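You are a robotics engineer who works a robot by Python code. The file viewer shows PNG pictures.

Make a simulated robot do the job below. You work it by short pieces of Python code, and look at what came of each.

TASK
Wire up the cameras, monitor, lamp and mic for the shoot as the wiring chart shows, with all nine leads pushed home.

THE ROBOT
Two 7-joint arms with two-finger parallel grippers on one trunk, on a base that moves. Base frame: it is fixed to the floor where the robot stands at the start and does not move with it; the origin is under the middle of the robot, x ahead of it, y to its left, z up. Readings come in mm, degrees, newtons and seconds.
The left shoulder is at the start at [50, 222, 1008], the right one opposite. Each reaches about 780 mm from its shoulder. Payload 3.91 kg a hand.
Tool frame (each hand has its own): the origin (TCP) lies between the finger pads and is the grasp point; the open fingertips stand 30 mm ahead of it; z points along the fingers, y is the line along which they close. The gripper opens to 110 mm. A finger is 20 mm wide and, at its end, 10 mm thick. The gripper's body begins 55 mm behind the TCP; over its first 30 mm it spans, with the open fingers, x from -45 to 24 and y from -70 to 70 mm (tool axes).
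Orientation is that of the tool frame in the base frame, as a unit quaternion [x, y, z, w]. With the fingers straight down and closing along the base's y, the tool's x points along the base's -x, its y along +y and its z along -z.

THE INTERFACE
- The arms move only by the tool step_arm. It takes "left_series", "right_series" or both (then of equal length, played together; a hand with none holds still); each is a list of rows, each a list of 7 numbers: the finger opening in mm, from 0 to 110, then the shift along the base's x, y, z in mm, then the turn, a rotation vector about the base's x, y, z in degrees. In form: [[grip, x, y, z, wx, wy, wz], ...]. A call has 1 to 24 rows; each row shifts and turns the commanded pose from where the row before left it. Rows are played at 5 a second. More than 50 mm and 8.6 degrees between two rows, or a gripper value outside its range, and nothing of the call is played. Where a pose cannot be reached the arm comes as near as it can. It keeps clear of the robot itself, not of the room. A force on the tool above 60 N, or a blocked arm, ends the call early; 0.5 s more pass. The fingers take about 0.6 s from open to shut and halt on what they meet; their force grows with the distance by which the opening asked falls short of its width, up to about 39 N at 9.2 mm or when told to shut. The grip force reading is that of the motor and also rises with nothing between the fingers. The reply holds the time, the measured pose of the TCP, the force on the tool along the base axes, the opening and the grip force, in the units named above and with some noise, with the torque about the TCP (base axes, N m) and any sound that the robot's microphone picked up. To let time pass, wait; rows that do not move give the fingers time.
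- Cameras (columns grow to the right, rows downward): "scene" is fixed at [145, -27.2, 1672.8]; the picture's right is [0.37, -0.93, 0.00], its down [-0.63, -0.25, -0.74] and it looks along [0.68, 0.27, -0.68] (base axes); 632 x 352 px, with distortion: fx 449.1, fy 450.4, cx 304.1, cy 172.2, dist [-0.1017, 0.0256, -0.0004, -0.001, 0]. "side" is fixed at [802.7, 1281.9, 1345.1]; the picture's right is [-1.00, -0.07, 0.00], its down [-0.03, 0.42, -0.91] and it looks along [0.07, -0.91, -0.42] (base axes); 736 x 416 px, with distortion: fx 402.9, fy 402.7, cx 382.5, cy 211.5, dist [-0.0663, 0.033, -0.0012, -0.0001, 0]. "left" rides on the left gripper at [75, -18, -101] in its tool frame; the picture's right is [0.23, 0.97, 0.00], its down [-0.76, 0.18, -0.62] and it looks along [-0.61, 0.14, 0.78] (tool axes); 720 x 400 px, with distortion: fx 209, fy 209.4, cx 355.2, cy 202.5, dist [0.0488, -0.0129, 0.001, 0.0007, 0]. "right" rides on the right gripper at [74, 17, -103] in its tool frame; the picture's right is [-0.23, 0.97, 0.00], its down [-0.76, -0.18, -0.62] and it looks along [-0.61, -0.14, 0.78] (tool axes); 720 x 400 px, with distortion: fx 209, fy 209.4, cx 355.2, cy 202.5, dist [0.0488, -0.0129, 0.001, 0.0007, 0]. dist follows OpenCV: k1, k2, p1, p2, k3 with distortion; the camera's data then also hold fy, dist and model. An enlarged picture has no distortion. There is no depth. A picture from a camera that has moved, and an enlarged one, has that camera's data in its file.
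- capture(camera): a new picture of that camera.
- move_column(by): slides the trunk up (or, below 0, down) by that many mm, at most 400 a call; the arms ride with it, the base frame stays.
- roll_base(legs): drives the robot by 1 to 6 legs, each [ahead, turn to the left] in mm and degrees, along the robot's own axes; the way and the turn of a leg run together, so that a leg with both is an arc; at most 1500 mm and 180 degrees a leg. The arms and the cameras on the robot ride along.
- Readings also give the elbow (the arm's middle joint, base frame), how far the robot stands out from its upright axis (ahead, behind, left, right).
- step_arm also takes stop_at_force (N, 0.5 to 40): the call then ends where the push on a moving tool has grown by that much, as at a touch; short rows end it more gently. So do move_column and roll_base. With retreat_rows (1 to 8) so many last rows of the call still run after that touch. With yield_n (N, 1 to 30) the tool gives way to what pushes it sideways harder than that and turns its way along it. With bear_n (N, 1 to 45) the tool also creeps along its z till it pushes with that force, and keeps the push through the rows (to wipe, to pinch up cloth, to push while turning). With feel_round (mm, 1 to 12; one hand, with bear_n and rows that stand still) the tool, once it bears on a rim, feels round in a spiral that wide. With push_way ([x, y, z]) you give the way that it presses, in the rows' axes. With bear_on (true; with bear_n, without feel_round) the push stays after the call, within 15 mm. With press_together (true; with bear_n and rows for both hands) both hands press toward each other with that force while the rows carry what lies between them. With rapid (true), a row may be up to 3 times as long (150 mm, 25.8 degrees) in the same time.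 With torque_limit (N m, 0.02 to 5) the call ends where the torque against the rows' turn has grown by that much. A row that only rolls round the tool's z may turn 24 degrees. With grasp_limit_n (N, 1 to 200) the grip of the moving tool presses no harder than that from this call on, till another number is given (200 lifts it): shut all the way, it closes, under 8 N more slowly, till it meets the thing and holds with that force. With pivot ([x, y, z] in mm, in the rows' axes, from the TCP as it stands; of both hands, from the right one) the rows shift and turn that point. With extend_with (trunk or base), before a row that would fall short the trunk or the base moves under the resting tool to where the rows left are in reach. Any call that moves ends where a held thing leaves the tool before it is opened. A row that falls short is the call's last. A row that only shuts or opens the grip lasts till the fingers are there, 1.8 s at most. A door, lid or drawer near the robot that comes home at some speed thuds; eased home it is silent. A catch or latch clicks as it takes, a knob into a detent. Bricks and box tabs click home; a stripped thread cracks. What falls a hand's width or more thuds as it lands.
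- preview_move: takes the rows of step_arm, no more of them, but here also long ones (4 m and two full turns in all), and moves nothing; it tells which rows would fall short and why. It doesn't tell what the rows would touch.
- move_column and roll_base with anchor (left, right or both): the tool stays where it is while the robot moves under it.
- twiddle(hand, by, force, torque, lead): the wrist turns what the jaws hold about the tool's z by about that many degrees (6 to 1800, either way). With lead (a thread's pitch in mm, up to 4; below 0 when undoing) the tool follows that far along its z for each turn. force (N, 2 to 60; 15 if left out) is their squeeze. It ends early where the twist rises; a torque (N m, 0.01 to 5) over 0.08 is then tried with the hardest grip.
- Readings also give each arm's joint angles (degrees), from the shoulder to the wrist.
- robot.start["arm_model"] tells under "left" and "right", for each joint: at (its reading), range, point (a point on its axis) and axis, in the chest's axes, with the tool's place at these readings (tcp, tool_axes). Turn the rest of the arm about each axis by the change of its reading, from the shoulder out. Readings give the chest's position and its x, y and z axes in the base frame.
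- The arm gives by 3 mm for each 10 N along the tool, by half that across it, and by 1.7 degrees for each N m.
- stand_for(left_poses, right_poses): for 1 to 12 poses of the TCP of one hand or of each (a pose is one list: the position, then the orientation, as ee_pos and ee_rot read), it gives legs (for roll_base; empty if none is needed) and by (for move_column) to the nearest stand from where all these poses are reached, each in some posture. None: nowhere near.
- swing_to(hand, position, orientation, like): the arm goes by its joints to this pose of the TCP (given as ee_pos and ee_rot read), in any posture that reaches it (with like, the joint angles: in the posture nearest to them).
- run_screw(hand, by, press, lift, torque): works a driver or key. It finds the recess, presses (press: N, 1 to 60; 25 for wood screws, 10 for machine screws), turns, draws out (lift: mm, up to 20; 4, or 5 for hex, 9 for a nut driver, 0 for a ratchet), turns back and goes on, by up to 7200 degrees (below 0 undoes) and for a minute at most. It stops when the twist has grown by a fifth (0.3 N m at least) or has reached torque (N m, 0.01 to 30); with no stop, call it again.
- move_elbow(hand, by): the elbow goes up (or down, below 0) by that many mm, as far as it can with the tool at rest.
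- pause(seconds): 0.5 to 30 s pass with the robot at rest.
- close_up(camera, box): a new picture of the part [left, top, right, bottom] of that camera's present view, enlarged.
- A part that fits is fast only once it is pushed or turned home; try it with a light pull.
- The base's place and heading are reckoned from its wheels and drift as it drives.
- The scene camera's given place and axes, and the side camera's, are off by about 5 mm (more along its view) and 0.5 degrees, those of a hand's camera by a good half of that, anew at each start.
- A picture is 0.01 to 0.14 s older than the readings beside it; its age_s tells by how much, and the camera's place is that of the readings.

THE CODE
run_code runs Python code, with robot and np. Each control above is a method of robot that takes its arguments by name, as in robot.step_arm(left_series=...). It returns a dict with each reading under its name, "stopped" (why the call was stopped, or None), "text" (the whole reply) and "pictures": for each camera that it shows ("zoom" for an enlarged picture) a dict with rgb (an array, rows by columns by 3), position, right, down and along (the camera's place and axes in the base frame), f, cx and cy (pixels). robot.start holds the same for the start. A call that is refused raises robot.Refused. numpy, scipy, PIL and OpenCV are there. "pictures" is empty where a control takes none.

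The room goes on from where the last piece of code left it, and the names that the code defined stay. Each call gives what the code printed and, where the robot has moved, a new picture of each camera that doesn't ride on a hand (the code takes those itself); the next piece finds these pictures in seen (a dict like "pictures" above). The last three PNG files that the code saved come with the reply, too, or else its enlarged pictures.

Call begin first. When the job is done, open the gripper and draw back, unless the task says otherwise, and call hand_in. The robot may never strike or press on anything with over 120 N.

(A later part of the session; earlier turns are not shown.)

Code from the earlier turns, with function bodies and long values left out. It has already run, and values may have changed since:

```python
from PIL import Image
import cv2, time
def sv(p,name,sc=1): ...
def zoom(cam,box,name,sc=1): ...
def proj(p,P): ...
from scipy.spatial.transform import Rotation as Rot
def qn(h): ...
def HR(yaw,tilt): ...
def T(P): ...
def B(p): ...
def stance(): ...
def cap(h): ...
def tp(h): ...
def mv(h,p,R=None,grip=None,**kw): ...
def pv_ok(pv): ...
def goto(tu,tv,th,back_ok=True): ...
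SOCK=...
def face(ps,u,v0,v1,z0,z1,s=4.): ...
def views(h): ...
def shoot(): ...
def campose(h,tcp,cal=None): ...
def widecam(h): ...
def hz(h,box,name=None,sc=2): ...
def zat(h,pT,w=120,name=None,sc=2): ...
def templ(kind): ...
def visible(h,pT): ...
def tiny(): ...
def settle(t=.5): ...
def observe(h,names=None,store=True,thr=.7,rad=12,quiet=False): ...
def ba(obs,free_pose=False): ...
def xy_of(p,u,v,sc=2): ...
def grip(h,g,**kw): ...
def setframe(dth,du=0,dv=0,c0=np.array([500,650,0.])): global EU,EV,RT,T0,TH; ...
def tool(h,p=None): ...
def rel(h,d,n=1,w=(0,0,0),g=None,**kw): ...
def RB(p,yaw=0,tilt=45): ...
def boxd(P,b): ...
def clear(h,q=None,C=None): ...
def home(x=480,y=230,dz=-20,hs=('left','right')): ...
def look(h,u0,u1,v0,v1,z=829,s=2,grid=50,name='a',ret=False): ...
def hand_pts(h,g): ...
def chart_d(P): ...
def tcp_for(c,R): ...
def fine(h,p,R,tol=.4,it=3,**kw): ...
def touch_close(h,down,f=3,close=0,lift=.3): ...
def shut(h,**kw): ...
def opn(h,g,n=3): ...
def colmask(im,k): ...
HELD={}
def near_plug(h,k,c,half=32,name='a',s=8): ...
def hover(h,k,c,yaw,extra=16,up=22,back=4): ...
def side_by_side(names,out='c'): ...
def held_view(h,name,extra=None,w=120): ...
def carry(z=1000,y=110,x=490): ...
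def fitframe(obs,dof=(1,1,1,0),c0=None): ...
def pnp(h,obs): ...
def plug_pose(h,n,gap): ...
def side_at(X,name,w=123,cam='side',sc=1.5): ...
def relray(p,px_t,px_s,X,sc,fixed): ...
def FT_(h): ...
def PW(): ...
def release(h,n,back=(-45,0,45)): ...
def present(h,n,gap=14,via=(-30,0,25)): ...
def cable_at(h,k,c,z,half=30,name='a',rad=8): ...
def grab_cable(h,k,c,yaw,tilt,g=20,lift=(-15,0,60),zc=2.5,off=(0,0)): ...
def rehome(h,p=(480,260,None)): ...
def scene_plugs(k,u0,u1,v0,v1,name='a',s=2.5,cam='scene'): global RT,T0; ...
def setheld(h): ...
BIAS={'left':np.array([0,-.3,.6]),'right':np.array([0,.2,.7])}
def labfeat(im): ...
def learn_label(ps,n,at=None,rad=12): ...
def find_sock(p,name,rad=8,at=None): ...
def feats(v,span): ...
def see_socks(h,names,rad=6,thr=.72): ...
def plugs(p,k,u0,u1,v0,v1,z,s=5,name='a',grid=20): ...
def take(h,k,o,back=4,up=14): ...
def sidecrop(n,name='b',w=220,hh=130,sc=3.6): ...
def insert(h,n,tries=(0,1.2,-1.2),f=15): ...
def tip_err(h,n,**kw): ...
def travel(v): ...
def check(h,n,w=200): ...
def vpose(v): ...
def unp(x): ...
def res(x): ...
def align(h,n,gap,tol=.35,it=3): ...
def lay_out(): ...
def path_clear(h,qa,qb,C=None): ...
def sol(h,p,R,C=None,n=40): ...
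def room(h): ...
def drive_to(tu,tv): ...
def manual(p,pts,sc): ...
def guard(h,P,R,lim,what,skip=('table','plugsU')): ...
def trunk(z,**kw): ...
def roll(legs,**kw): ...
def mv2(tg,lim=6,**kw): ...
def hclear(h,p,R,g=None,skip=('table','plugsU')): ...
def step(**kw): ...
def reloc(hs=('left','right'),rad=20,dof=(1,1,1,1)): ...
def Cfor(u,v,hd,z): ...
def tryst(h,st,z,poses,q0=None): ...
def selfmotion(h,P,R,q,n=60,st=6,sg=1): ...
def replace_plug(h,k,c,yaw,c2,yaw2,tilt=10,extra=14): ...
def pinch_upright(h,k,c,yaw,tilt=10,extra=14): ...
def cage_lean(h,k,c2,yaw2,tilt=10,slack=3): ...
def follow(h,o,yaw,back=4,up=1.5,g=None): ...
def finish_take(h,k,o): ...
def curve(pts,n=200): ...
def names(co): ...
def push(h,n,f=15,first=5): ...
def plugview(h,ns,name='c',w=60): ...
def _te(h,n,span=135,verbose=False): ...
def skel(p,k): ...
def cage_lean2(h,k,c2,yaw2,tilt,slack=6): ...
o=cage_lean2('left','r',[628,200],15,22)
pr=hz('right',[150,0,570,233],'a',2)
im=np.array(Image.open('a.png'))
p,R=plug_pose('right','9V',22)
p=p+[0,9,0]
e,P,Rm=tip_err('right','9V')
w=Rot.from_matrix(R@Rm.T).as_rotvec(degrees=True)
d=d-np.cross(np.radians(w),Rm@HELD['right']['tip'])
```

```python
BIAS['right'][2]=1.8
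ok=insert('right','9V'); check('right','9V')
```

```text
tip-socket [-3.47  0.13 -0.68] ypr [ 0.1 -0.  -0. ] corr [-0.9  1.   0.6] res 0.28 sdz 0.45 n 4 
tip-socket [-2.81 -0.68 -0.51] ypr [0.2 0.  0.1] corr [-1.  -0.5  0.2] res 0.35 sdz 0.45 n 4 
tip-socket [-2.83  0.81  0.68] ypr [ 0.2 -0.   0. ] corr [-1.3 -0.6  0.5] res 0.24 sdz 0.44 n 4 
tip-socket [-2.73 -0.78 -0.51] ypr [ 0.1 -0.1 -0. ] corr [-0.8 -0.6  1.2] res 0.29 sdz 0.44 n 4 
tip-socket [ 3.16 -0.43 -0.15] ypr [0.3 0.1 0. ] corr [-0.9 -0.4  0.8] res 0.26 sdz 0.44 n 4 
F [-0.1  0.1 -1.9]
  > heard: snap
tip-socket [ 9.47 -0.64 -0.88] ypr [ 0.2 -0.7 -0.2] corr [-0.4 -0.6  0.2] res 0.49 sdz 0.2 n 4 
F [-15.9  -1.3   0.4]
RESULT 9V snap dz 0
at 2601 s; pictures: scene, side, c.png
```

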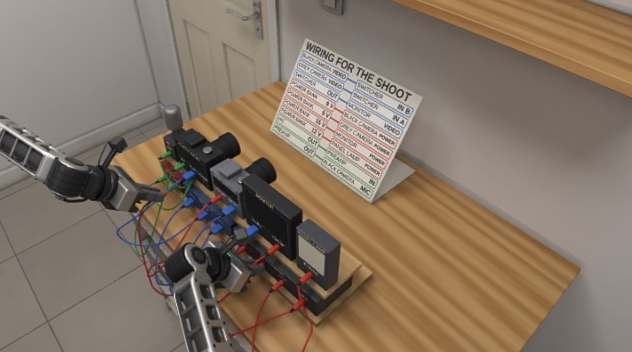

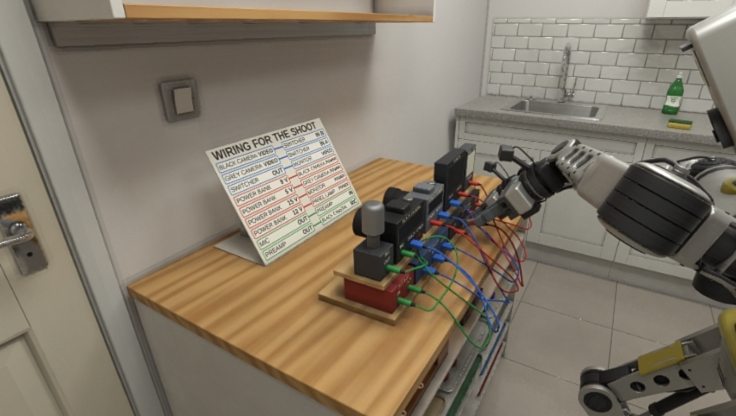

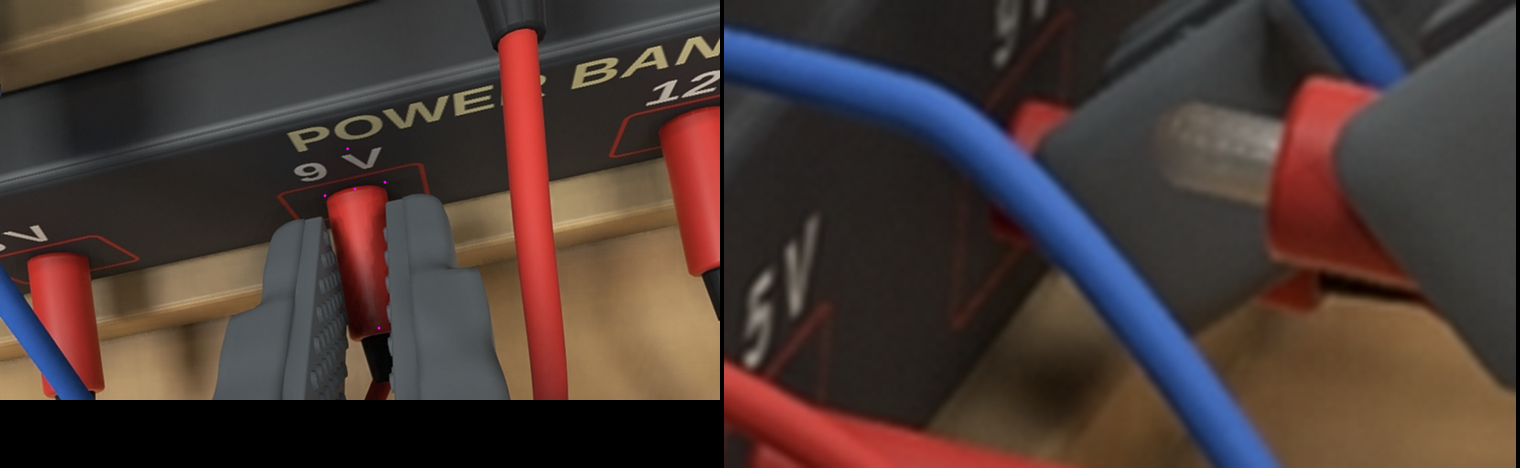

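```python
release('right','9V',back=(-45,5,45)); mv('right',[350,530,1000],HR(0,45),sp=12,stop_at_force=4); mv('right',[350,440,1020],HR(0,45),sp=20)
BIAS['left']=np.array([0,-0.4,-0.4])
p,R=plug_pose('left','bc_pow',12); p=p+[0,-4,0]
mv('left',p+[-15,0,45],R,sp=12,stop_at_force=4); mv('left',p+[0,0,35],R,sp=10,stop_at_force=4); mv('left',p,R,sp=8,stop_at_force=4); settle(); print(FT_('left'))
e,P,Rm=tip_err('left','bc_pow'); w=Rot.from_matrix(R@Rm.T).as_rotvec(degrees=True)
d=-e-[6,0,0]; d=d-np.cross(np.radians(w),Rm@HELD['left']['tip']); rel('left',d,4,w,stop_at_force=4); settle()
print(align('left','bc_pow',3,tol=.5,it=2)); check('left','bc_pow')
```

```text
F before opening [-3.2 -0.9  0.2]
[-0.   0.2 -0.4]
tip-socket [-11.22  -5.66   3.25] ypr [ 0.2 -0.3 -0.1] corr [-2.4  0.7 -0.4] res 0.24 sdz 0.53 n 4 
tip-socket [-5.91 -0.98  0.27] ypr [-0.3  0.1 -0.4] corr [-2.5  0.5  0.2] res 0.3 sdz 0.47 n 4 
tip-socket [-3.27  0.44 -0.79] ypr [-0.4  0.1 -0.3] corr [-1.2 -0.  -0.9] res 0.29 sdz 0.28 n 6 
tip-socket [-2.56 -0.32  0.24] ypr [-0.4  0.1 -0.3] corr [-1.3  0.1 -0.6] res 0.26 sdz 0.28 n 6 
[-2.56385467 -0.31837628  0.24244591]
at 2626 s; pictures: scene, side, c.png
```

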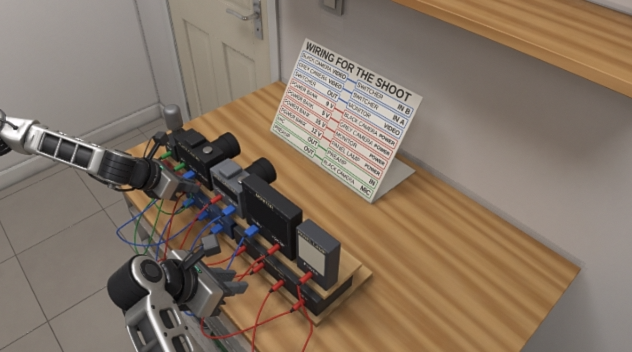

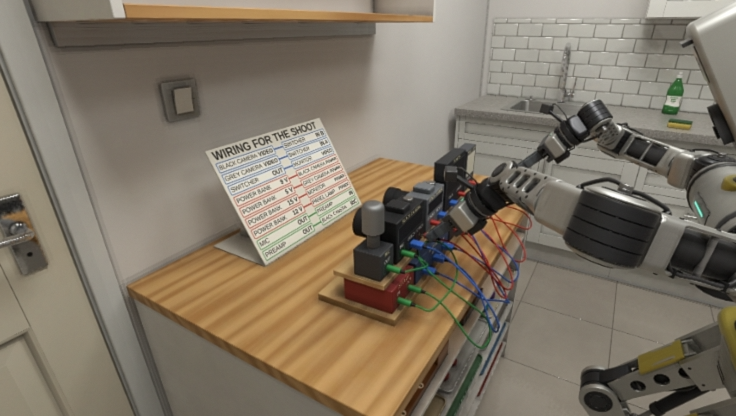

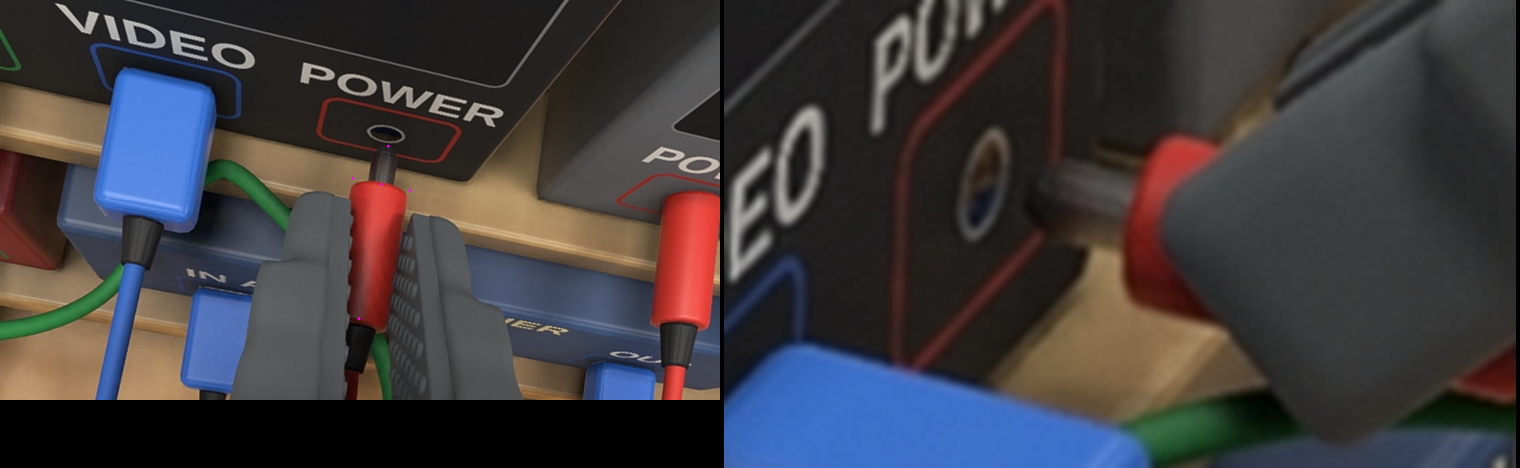

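```python
BIAS['left'][2]=-0.2
ok=insert('left','bc_pow'); check('left','bc_pow')
```

```text
tip-socket [-2.61 -0.31  0.01] ypr [-0.4  0.1 -0.3] corr [-1.4  0.1 -0.6] res 0.25 sdz 0.27 n 6 
tip-socket [ 3.79  0.27 -0.07] ypr [-0.1  0.4 -0. ] corr [-2.2  1.8 -0.4] res 0.21 sdz 0.47 n 4 
F [-1.3  1.8  0.9]
  > heard: snap
tip-socket [10.4   0.32 -0.44] ypr [-0.1 -0.3  0.2] corr [-1.5  1.  -0.7] res 0.17 sdz 0.47 n 3 
F [-12.    3.3   2. ]
RESULT bc_pow snap dz 0
at 2633 s; pictures: scene, side, c.png
```

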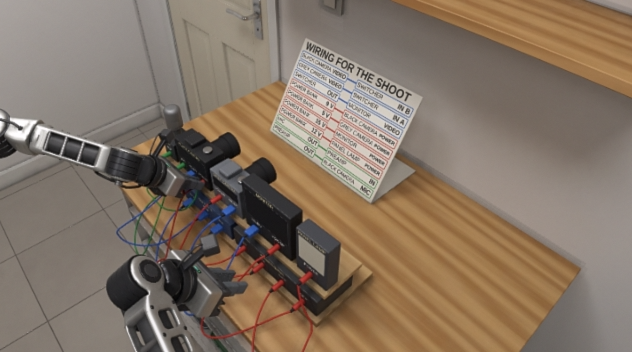

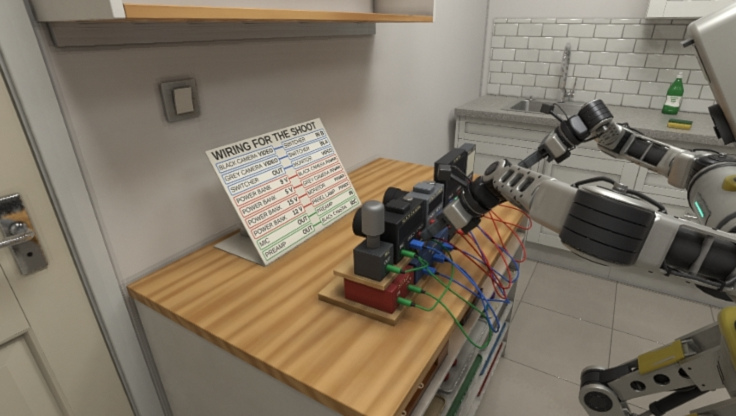

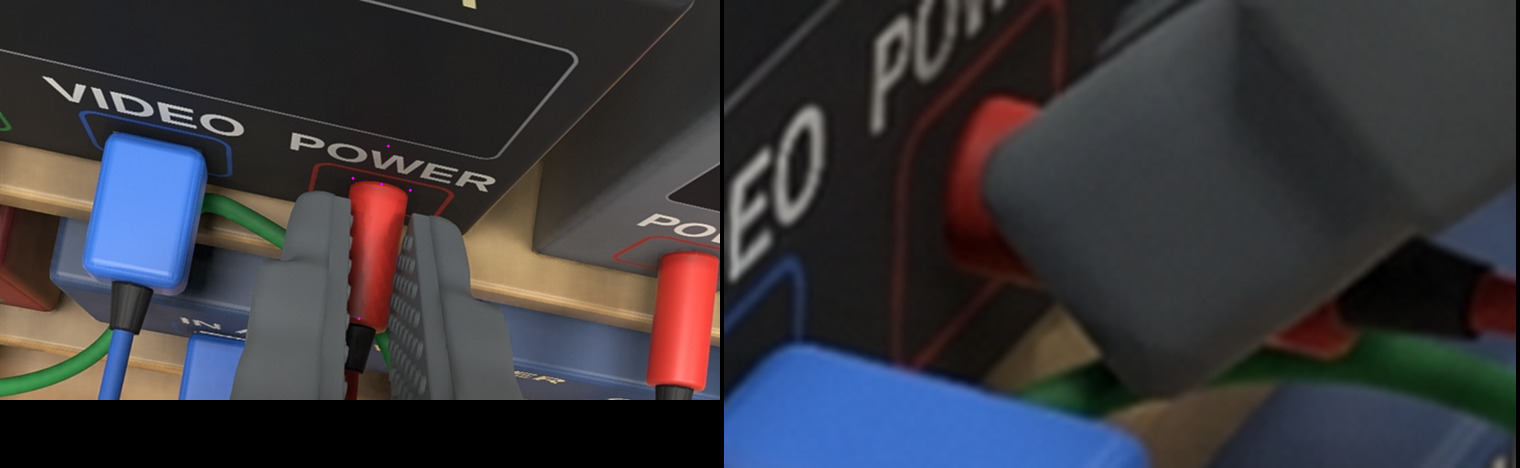

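```python
r=rel('left',[0,0,0],6,bear_n=15,push_way=PW(),bear_on=True); print(FT_('left'))
release('left','bc_pow'); mv('left',[360,790,1040],HR(0,45),sp=14,stop_at_force=4)
mv2({'left':([340,900,1060],HR(0,45),40),'right':([340,400,1060],HR(0,45),40)},sp=20); settle()
zoom('scene',[262,30,432,210],'a',2)
p=cap('left'); sv(p,'b.png',2); p=cap('right'); sv(p,'c.png',2)
```

```text
[-15.9   2.8   1.7]
F before opening [-3.3  1.4  2.5]
at 2646 s; pictures: scene, side, a.png, b.png, c.png
```

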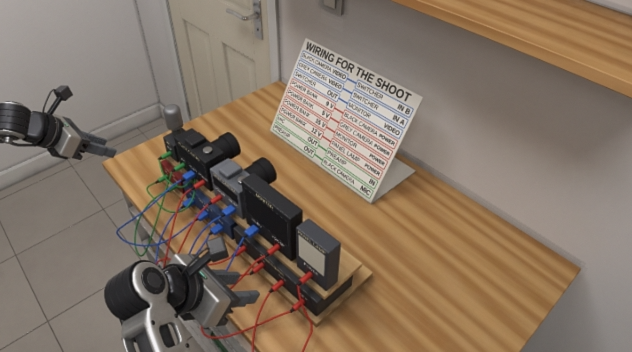

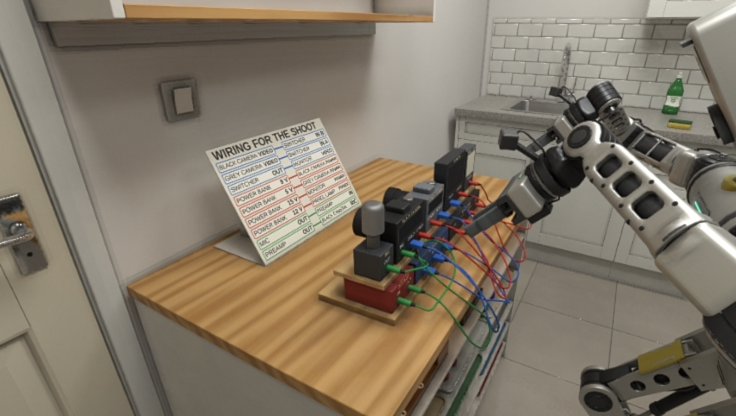

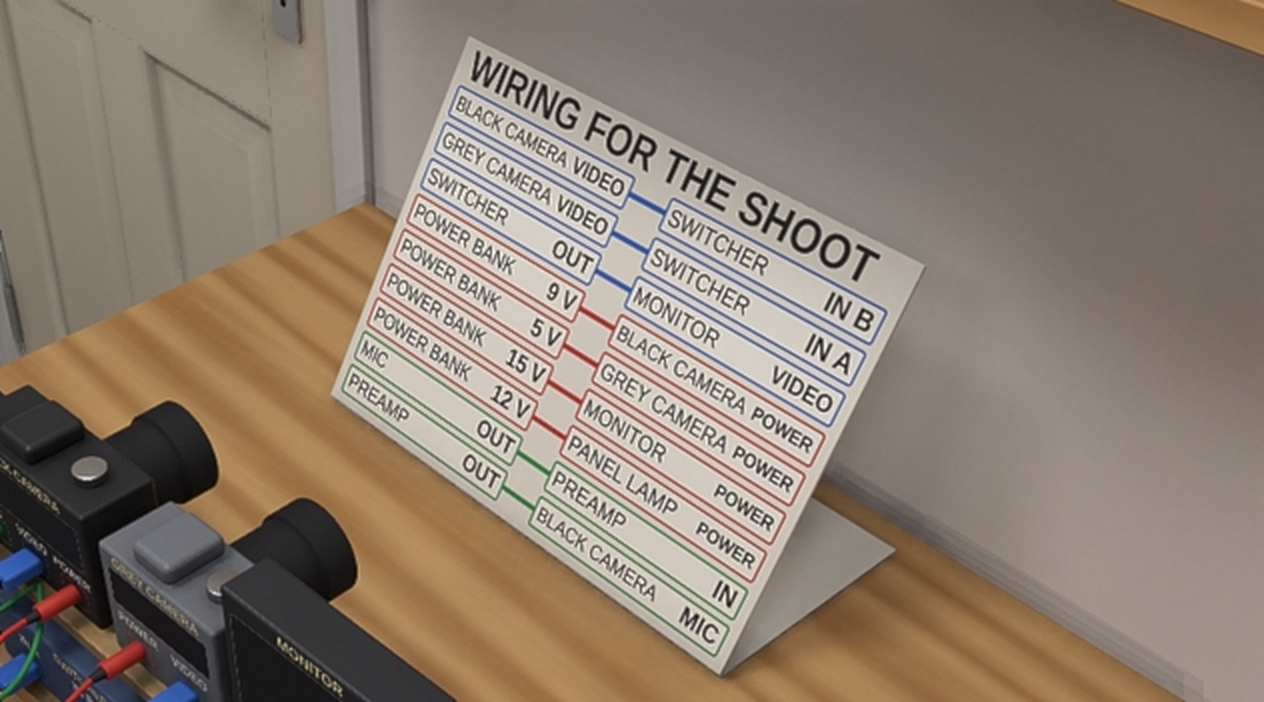

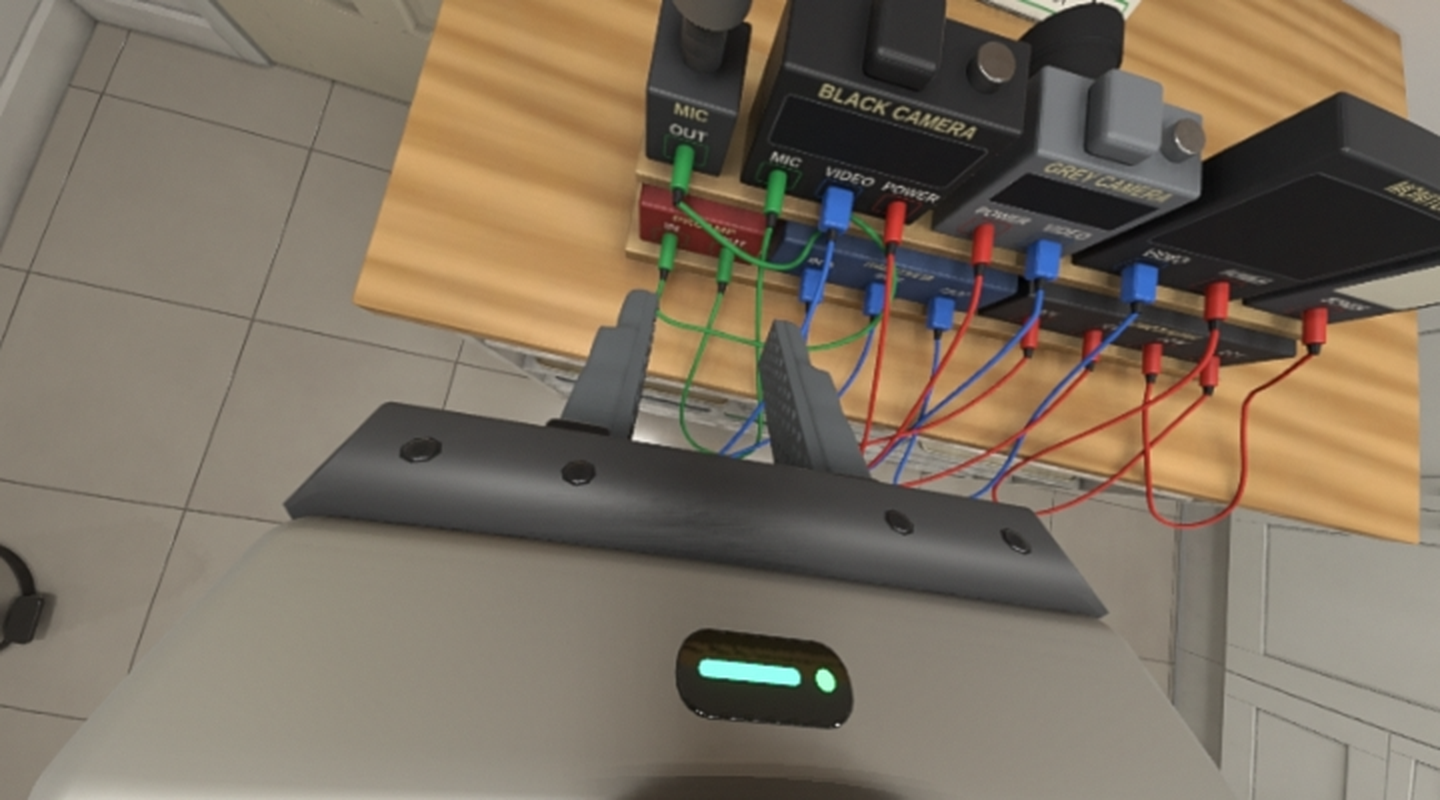

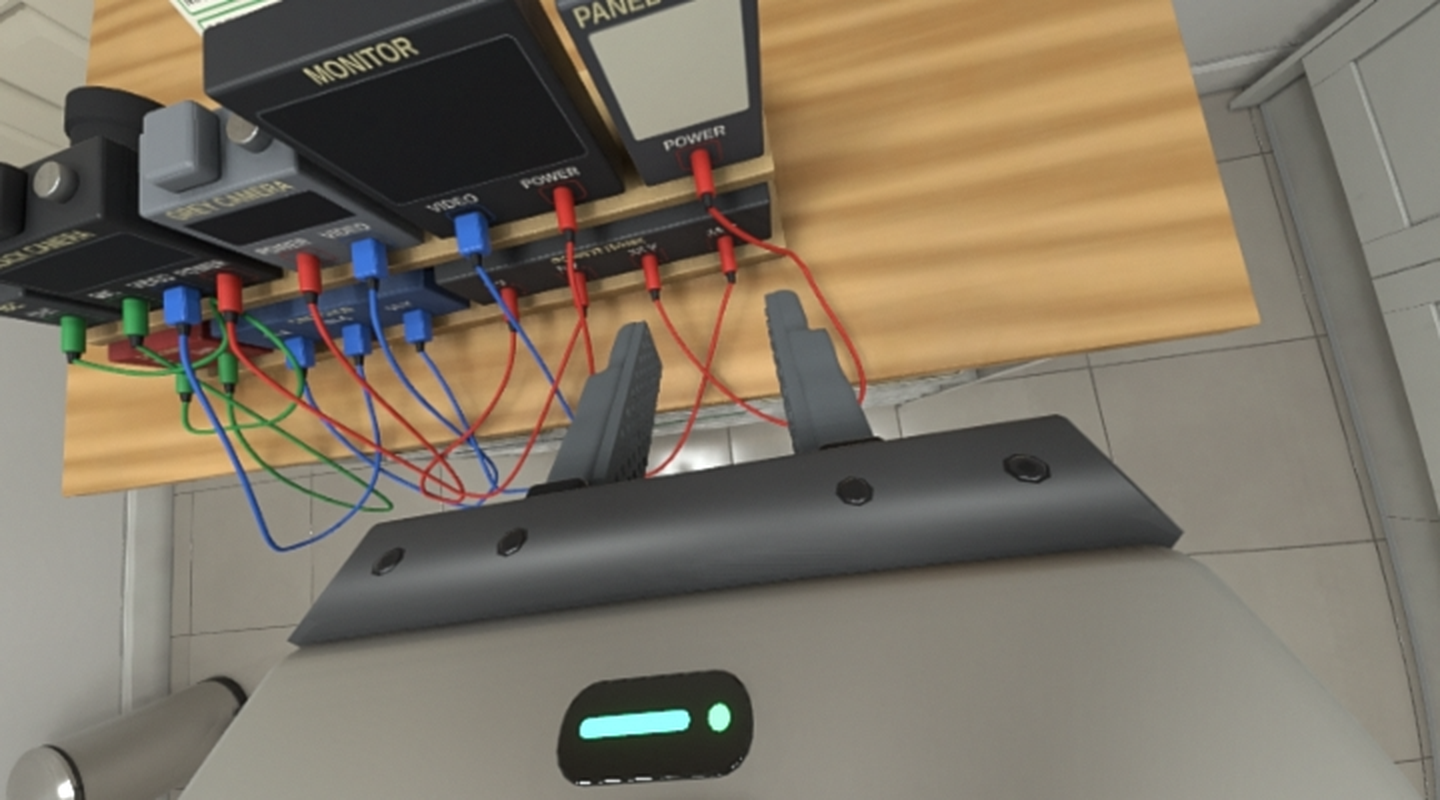

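```python
VIEWS={}
def shots(h,ns,w=70):
    for n in ns:
        p=zat(h,np.array(SOCK[n][:3])-[7,0,-3],w=w); im=np.array(Image.fromarray(p['rgb']).resize((480,267),Image.BICUBIC)); cv2.putText(im,n,(5,18),0,.6,(255,255,0),2); VIEWS[n]=im
def sheet(ns,name):
    ims=[VIEWS[n] for n in ns]
    while len(ims)%3: ims.append(np.zeros_like(ims[0]))
    Image.fromarray(np.vstack([np.hstack(ims[i:i+3]) for i in range(0,len(ims),3)])).save(name+'.png')
for hh,stops in (('left',[(875,['mic_out','bc_mic'],['pre_in','pre_out']),(770,['bc_vid','bc_pow'],['inA','inB']),(665,['gc_pow','gc_vid'],['sw_out'])]),
                 ('right',[(450,['lamp'],['15V','12V']),(555,['mon_pow','mon_vid'],['9V','5V'])])):
    for v_,up_,lo_ in stops:
        mv(hh,[410,v_,1010],HR(0,25),grip=70,sp=18); settle(); shots(hh,lo_)
        mv(hh,[442,v_,1000],HR(0,22),sp=12,stop_at_force=4); settle(); shots(hh,up_)
        mv(hh,[410,v_,1015],HR(0,25),sp=14)
    mv(hh,[345,900 if hh=='left' else 400,1060],HR(0,45),sp=20)
sheet(['mic_out','bc_mic','bc_vid','bc_pow','gc_pow','gc_vid','mon_vid','mon_pow','lamp'],'a')
sheet(['pre_in','pre_out','inA','inB','sw_out','5V','9V','12V','15V'],'b')
```

```text
at 2678 s; pictures: scene, side, a.png, b.png
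```

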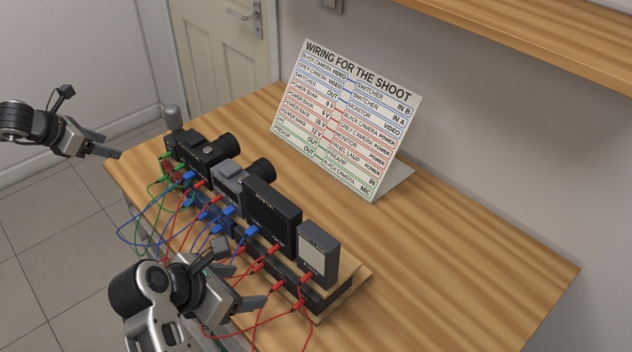

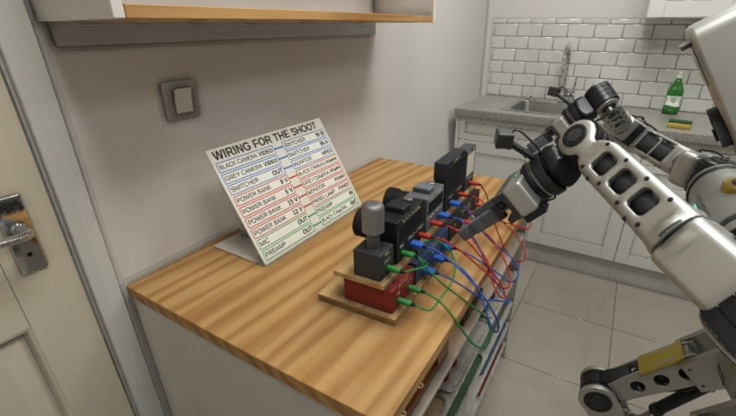

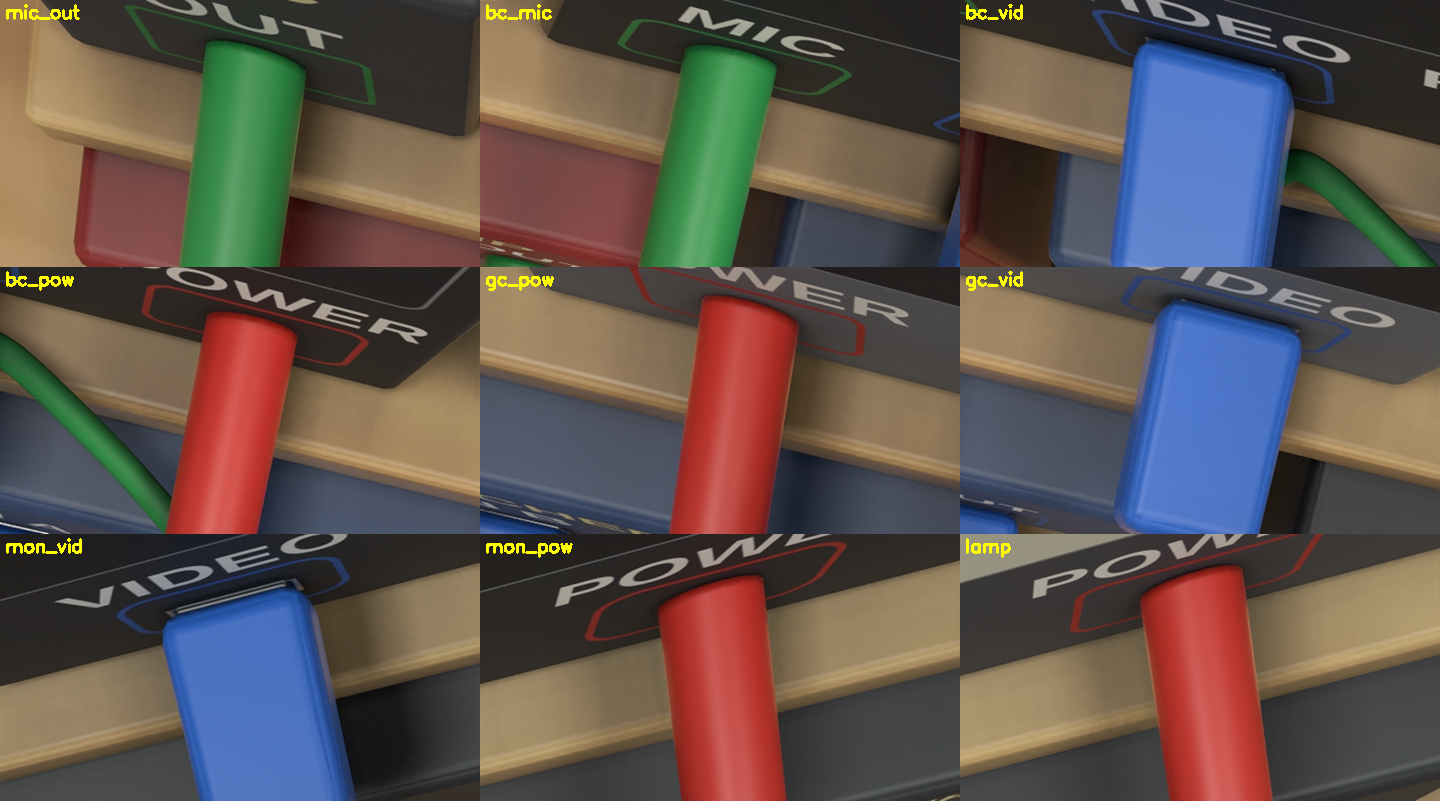

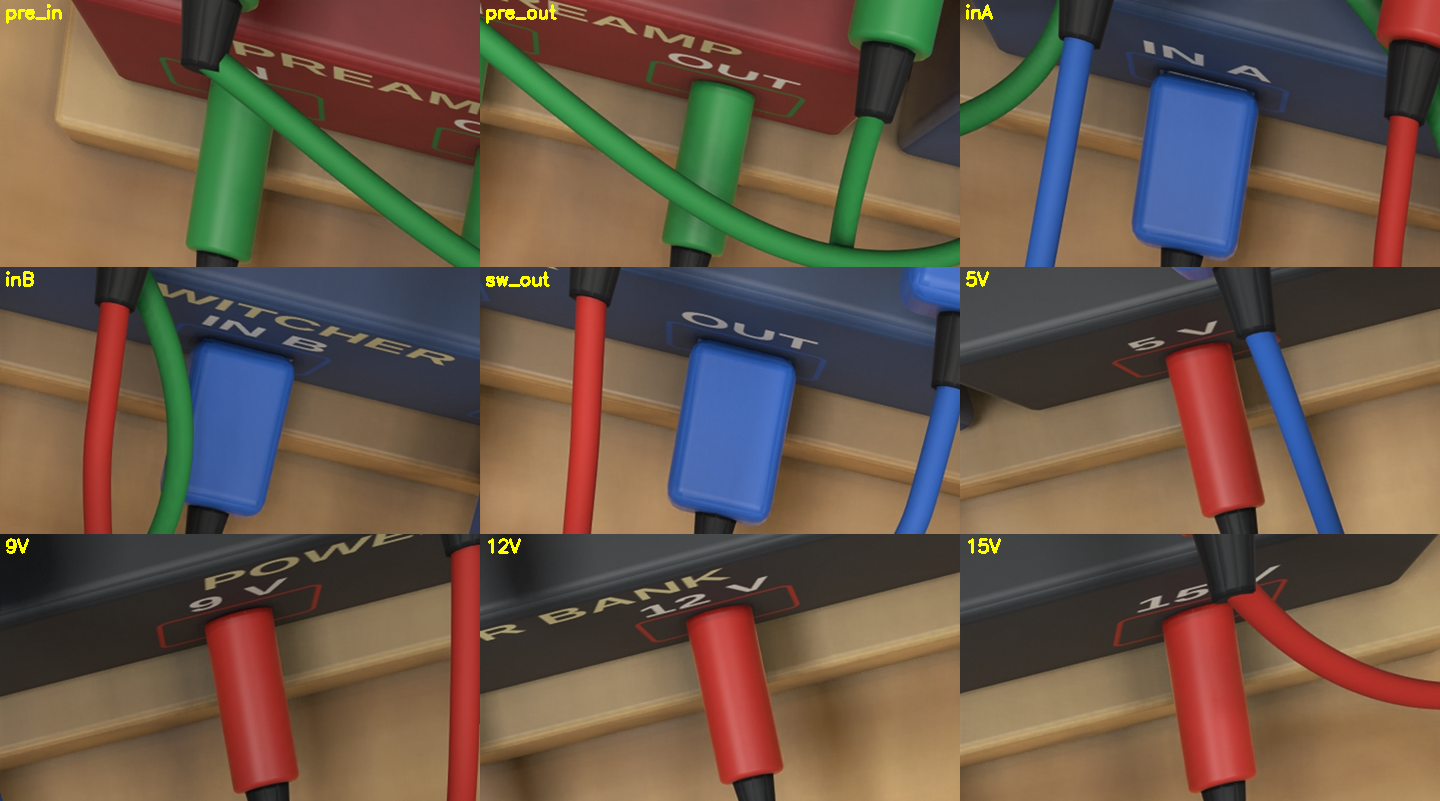

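```python
LC=np.array([10,0,30.])
def astride(h,n,behind,up=0,g=11):
    # treat the leading fingertip corner as the 'tip'
    HELD[h]=dict(k='b',c=LC,d=np.array([1,0,1.])/np.sqrt(2),tip=LC.copy()); BIAS[h]=np.zeros(3)
    R=HR(0,45); return np.array(SOCK[n][:3])-[28+behind,0,-up]-R@LC,R
hh='right'; n='mon_vid'
p,R=astride(hh,n,10,up=32)
mv(hh,p+[-25,0,40],R,grip=11,sp=15); mv(hh,p,R,sp=10,stop_at_force=3); settle()
e,P,Rm=tip_err(hh,n)
zat(hh,np.array(SOCK[n][:3])-[28,0,0],w=160,name='a',sc=1.5)
```

```text
tip-socket [-3.666e+01  1.000e-02  3.589e+01] ypr [-0.1  0.  -0.2] corr [-0.9 -0.5 -1.6] res 0.68 sdz 0.2 n 6
at 2684 s; pictures: scene, side, a.png
```

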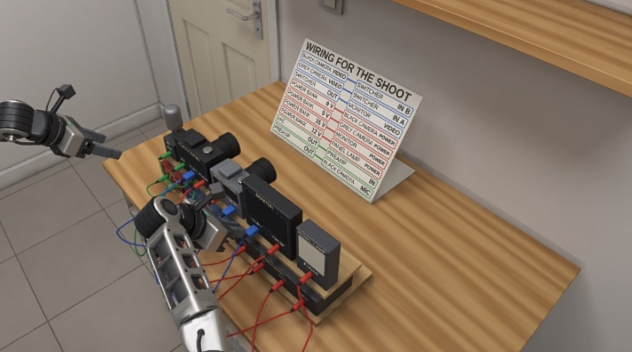

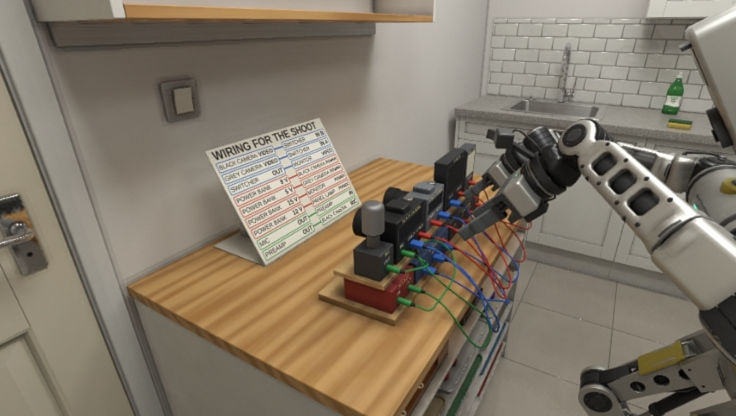

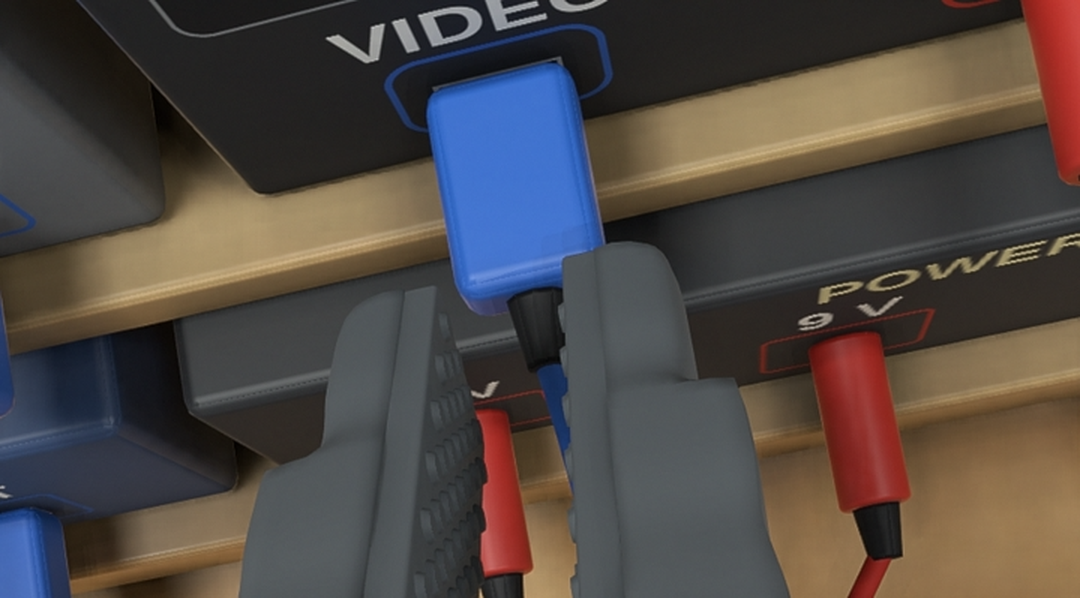

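```python
rel(hh,-e-[37,0,0],10,stop_at_force=3.5); settle(); e,P,Rm=tip_err(hh,n); print(FT_(hh))
rel(hh,-e-[34,0,0],2,stop_at_force=3.5); settle(); e,P,Rm=tip_err(hh,n); print(FT_(hh))
zat(hh,np.array(SOCK[n][:3])-[24,0,0],w=160,name='a',sc=1); side_at(np.array(SOCK[n][:3])-[25,6,2.5],'b',w=60,sc=1); side_by_side('ab')
```

```text
tip-socket [-36.6   -0.41  -0.45] ypr [-0.2  0.1 -0.2] corr [-0.9 -0.4 -0.9] res 0.66 sdz 0.19 n 6 
[-0.4  0.4 -0.7]
tip-socket [-34.29   0.14   0.46] ypr [-0.1  0.  -0.2] corr [-0.2  0.3  0.5] res 0.6 sdz 0.18 n 6 
[-0.   0.4  0.1]
at 2688 s; pictures: scene, side, c.png
```

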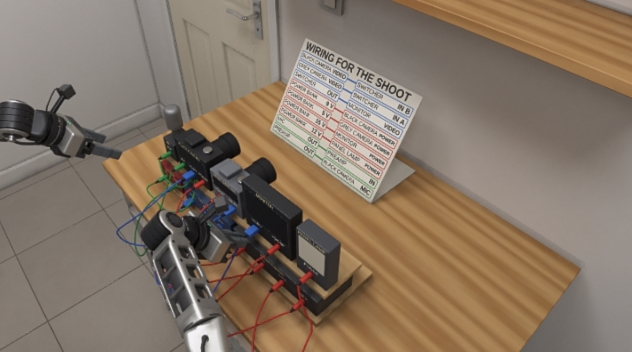

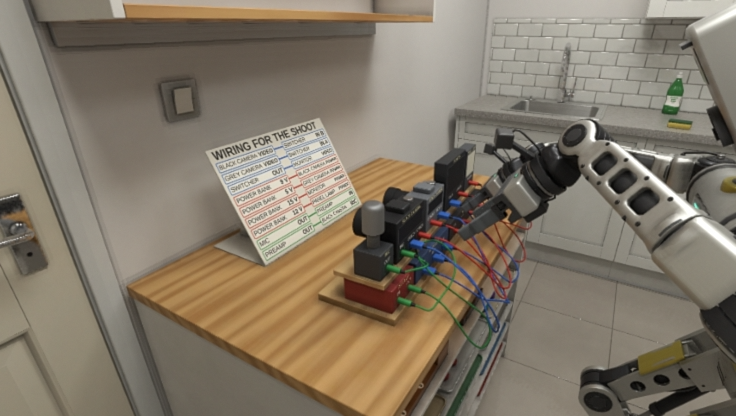

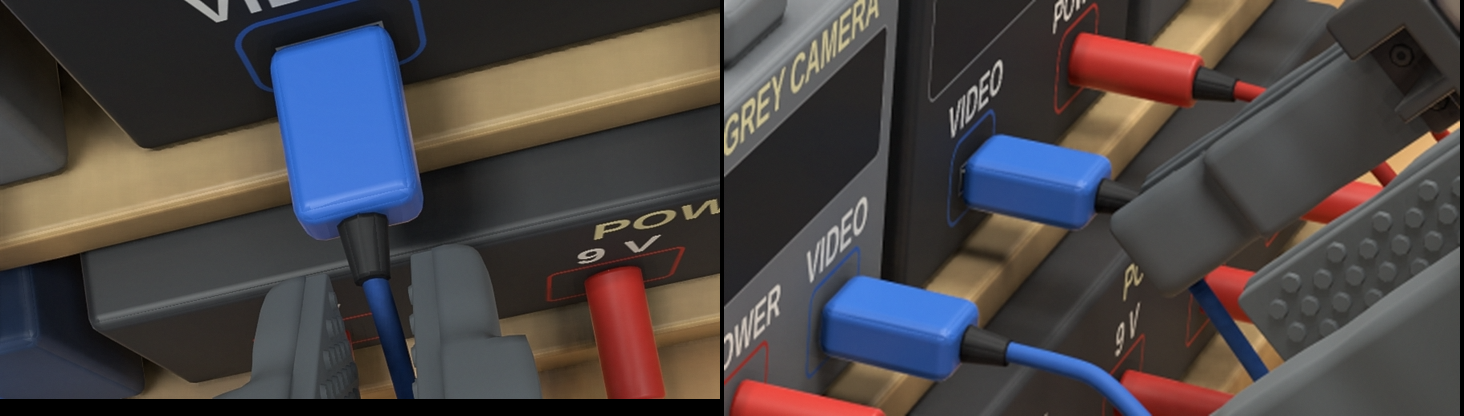

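```python
opn(hh,8); settle()
rel(hh,[9,0,0],9,stop_at_force=4); settle(); e,P,Rm=tip_err(hh,n); print(FT_(hh))
r=rel(hh,[0,0,0],16,bear_n=15,push_way=PW(),bear_on=True); e,P,Rm=tip_err(hh,n); print(FT_(hh))
zat(hh,np.array(SOCK[n][:3])-[18,0,0],w=160,name='a',sc=1); side_at(np.array(SOCK[n][:3])-[25,6,2.5],'b',w=60,sc=1); side_by_side('ab')
```

```text
STOPPED: stopped in row 9 (right hand): the force on the tool changed by as much as was asked; the commanded pose now lies on the row's line, as far along as the tool got
tip-socket [-28.47   0.66   0.03] ypr [-0.1  0.  -0.2] corr [-0.1 -1.5  0.4] res 0.61 sdz 0.17 n 6 
[-1.1 -0.4  0.4]
tip-socket [-27.54   0.67   0.41] ypr [-0.2 -0.6 -0.3] corr [-0.7 -1.4 -2.5] res 0.62 sdz 0.16 n 6 
[-14.7  -1.4   0. ]
at 2696 s; pictures: scene, side, c.png
```

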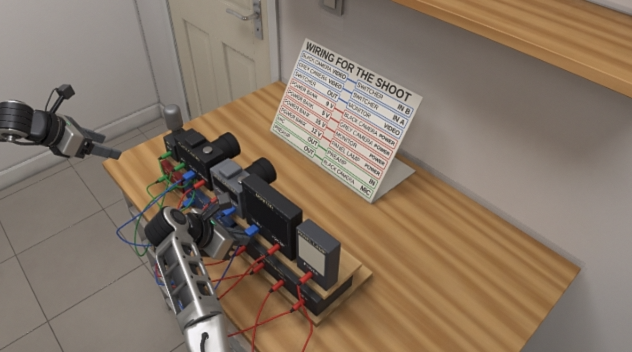

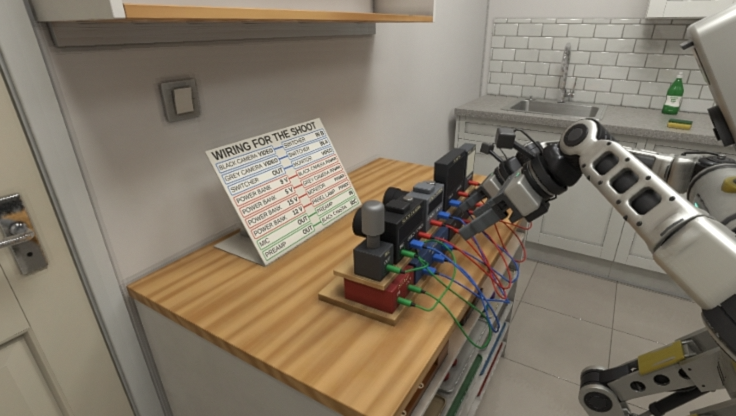

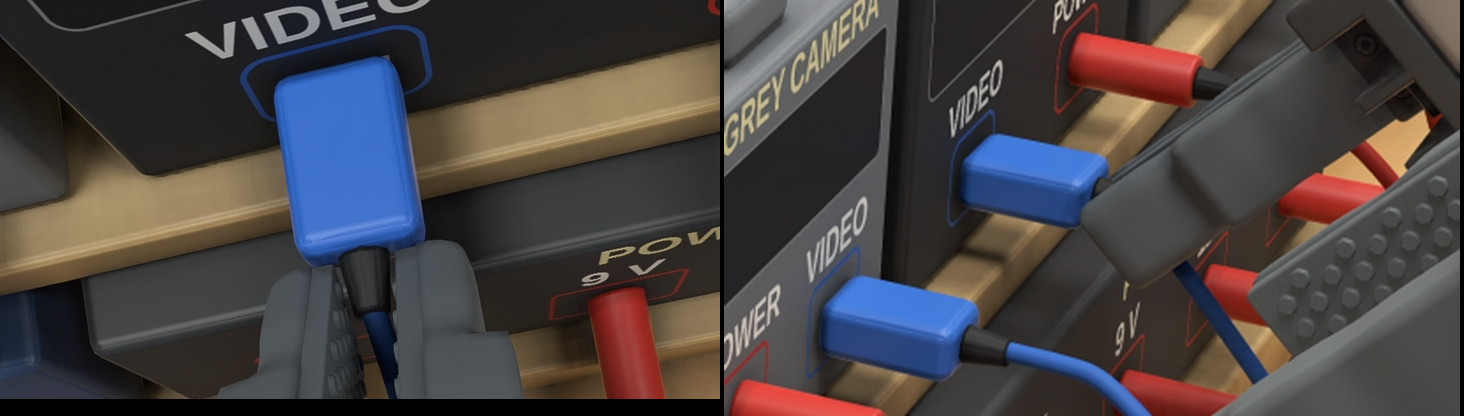

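```python
def unpress(h):
    rel(h,[-7,0,0],3); settle(); opn(h,13); rel(h,[-8,0,30],4,stop_at_force=3.5); rel(h,[-25,0,35],4,stop_at_force=3.5); HELD.pop(h)
def repress(h,n,go=True):
    p,R=astride(h,n,10,up=32)
    mv(h,p+[-25,0,40],R,grip=11,sp=15,stop_at_force=4); mv(h,p,R,sp=10,stop_at_force=3.5); settle()
    e,P,Rm=tip_err(h,n); r=rel(h,-e-[37,0,0],10,stop_at_force=3.5); settle(); e,P,Rm=tip_err(h,n); print(FT_(h))
    if r['stopped'] or abs(e[2])>2.5: return False
    rel(h,-e-[34,0,0],2,stop_at_force=3.5); settle(); e,P,Rm=tip_err(h,n)
    if not go or abs(e[1])>1.3: return False
    return press_on(h,n)
def press_on(h,n):
    opn(h,8); settle(); rel(h,[9,0,0],9,stop_at_force=4); settle(); tip_err(h,n); print(FT_(h))
    rel(h,[0,0,0],16,bear_n=15,push_way=PW(),bear_on=True); tip_err(h,n); print(FT_(h)); return True
def both_views(h,n): zat(h,np.array(SOCK[n][:3])-[20,0,0],w=160,name='a',sc=1); side_at(np.array(SOCK[n][:3])-[25,6,2.5],'b',w=60,sc=1); side_by_side('ab')
unpress('right')
print(repress('right','mon_pow')); both_views('right','mon_pow')
```

```text
tip-socket [-38.76  -0.14  35.84] ypr [-0.   0.3 -0.2] corr [-1.8 -0.8  0.7] res 0.08 sdz 0.18 n 6 
tip-socket [-35.94   0.57   0.3 ] ypr [-0.1  0.3 -0.2] corr [-0.5  0.7 -0.3] res 0.08 sdz 0.22 n 5 
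[-0.2  0.7 -0.8]
tip-socket [-33.8   -0.16  -0.52] ypr [-0.1  0.2 -0.2] corr [-1.7 -0.1 -0.2] res 0.09 sdz 0.27 n 4 
STOPPED: stopped in row 9 (right hand): the force on the tool changed by as much as was asked; the commanded pose now lies on the row's line, as far along as the tool got
tip-socket [-28.     0.48  -0.41] ypr [-0.  -0.2 -0. ] corr [-1.6 -0.1 -0.1] res 0.06 sdz 0.26 n 3 
[-0.3  0.3  0.5]
tip-socket [-27.67   0.54  -0.69] ypr [-0.1 -0.7 -0.1] corr [-0.2 -0.3  0.7] res 0.05 sdz 0.2 n 5 
[-16.   -0.3   0. ]
True
at 2720 s; pictures: scene, side, c.png
```

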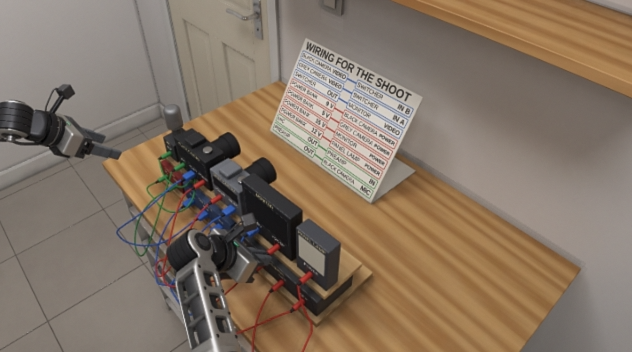

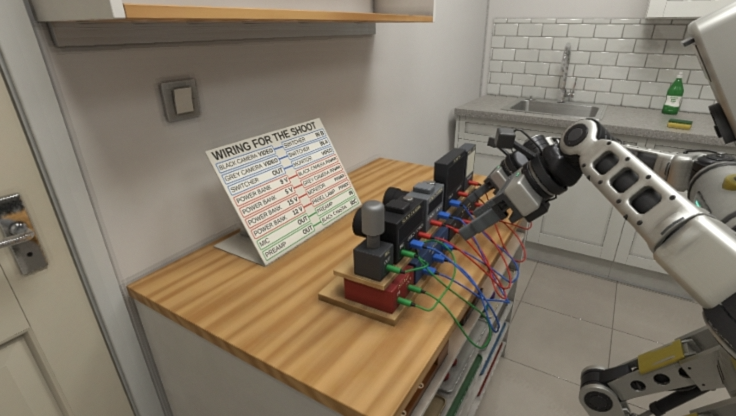

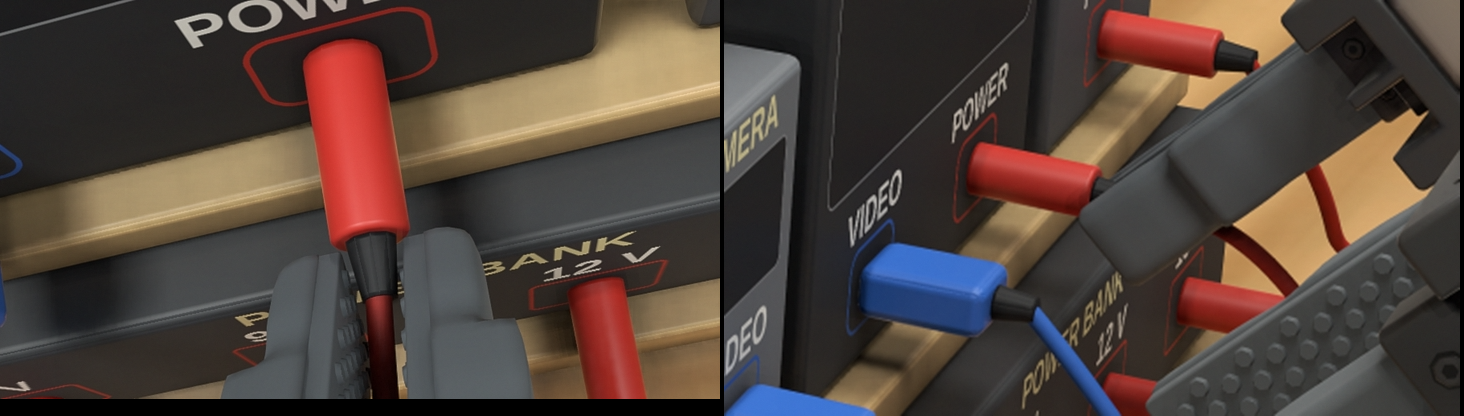

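```python
unpress('right'); mv('right',[345,400,1060],HR(0,45),sp=20)
hh='left'; n='inA'
p,R=astride(hh,n,10,up=110)
mv(hh,p+[-30,0,20],R,grip=11,sp=15); mv(hh,p,R,sp=10,stop_at_force=3); settle()
p_=hz(hh,[220,0,520,230],'a',1.5); zoom('side',[395,215,495,305],'b',1)
```

```text
at 2733 s; pictures: scene, side, a.png, b.png
```

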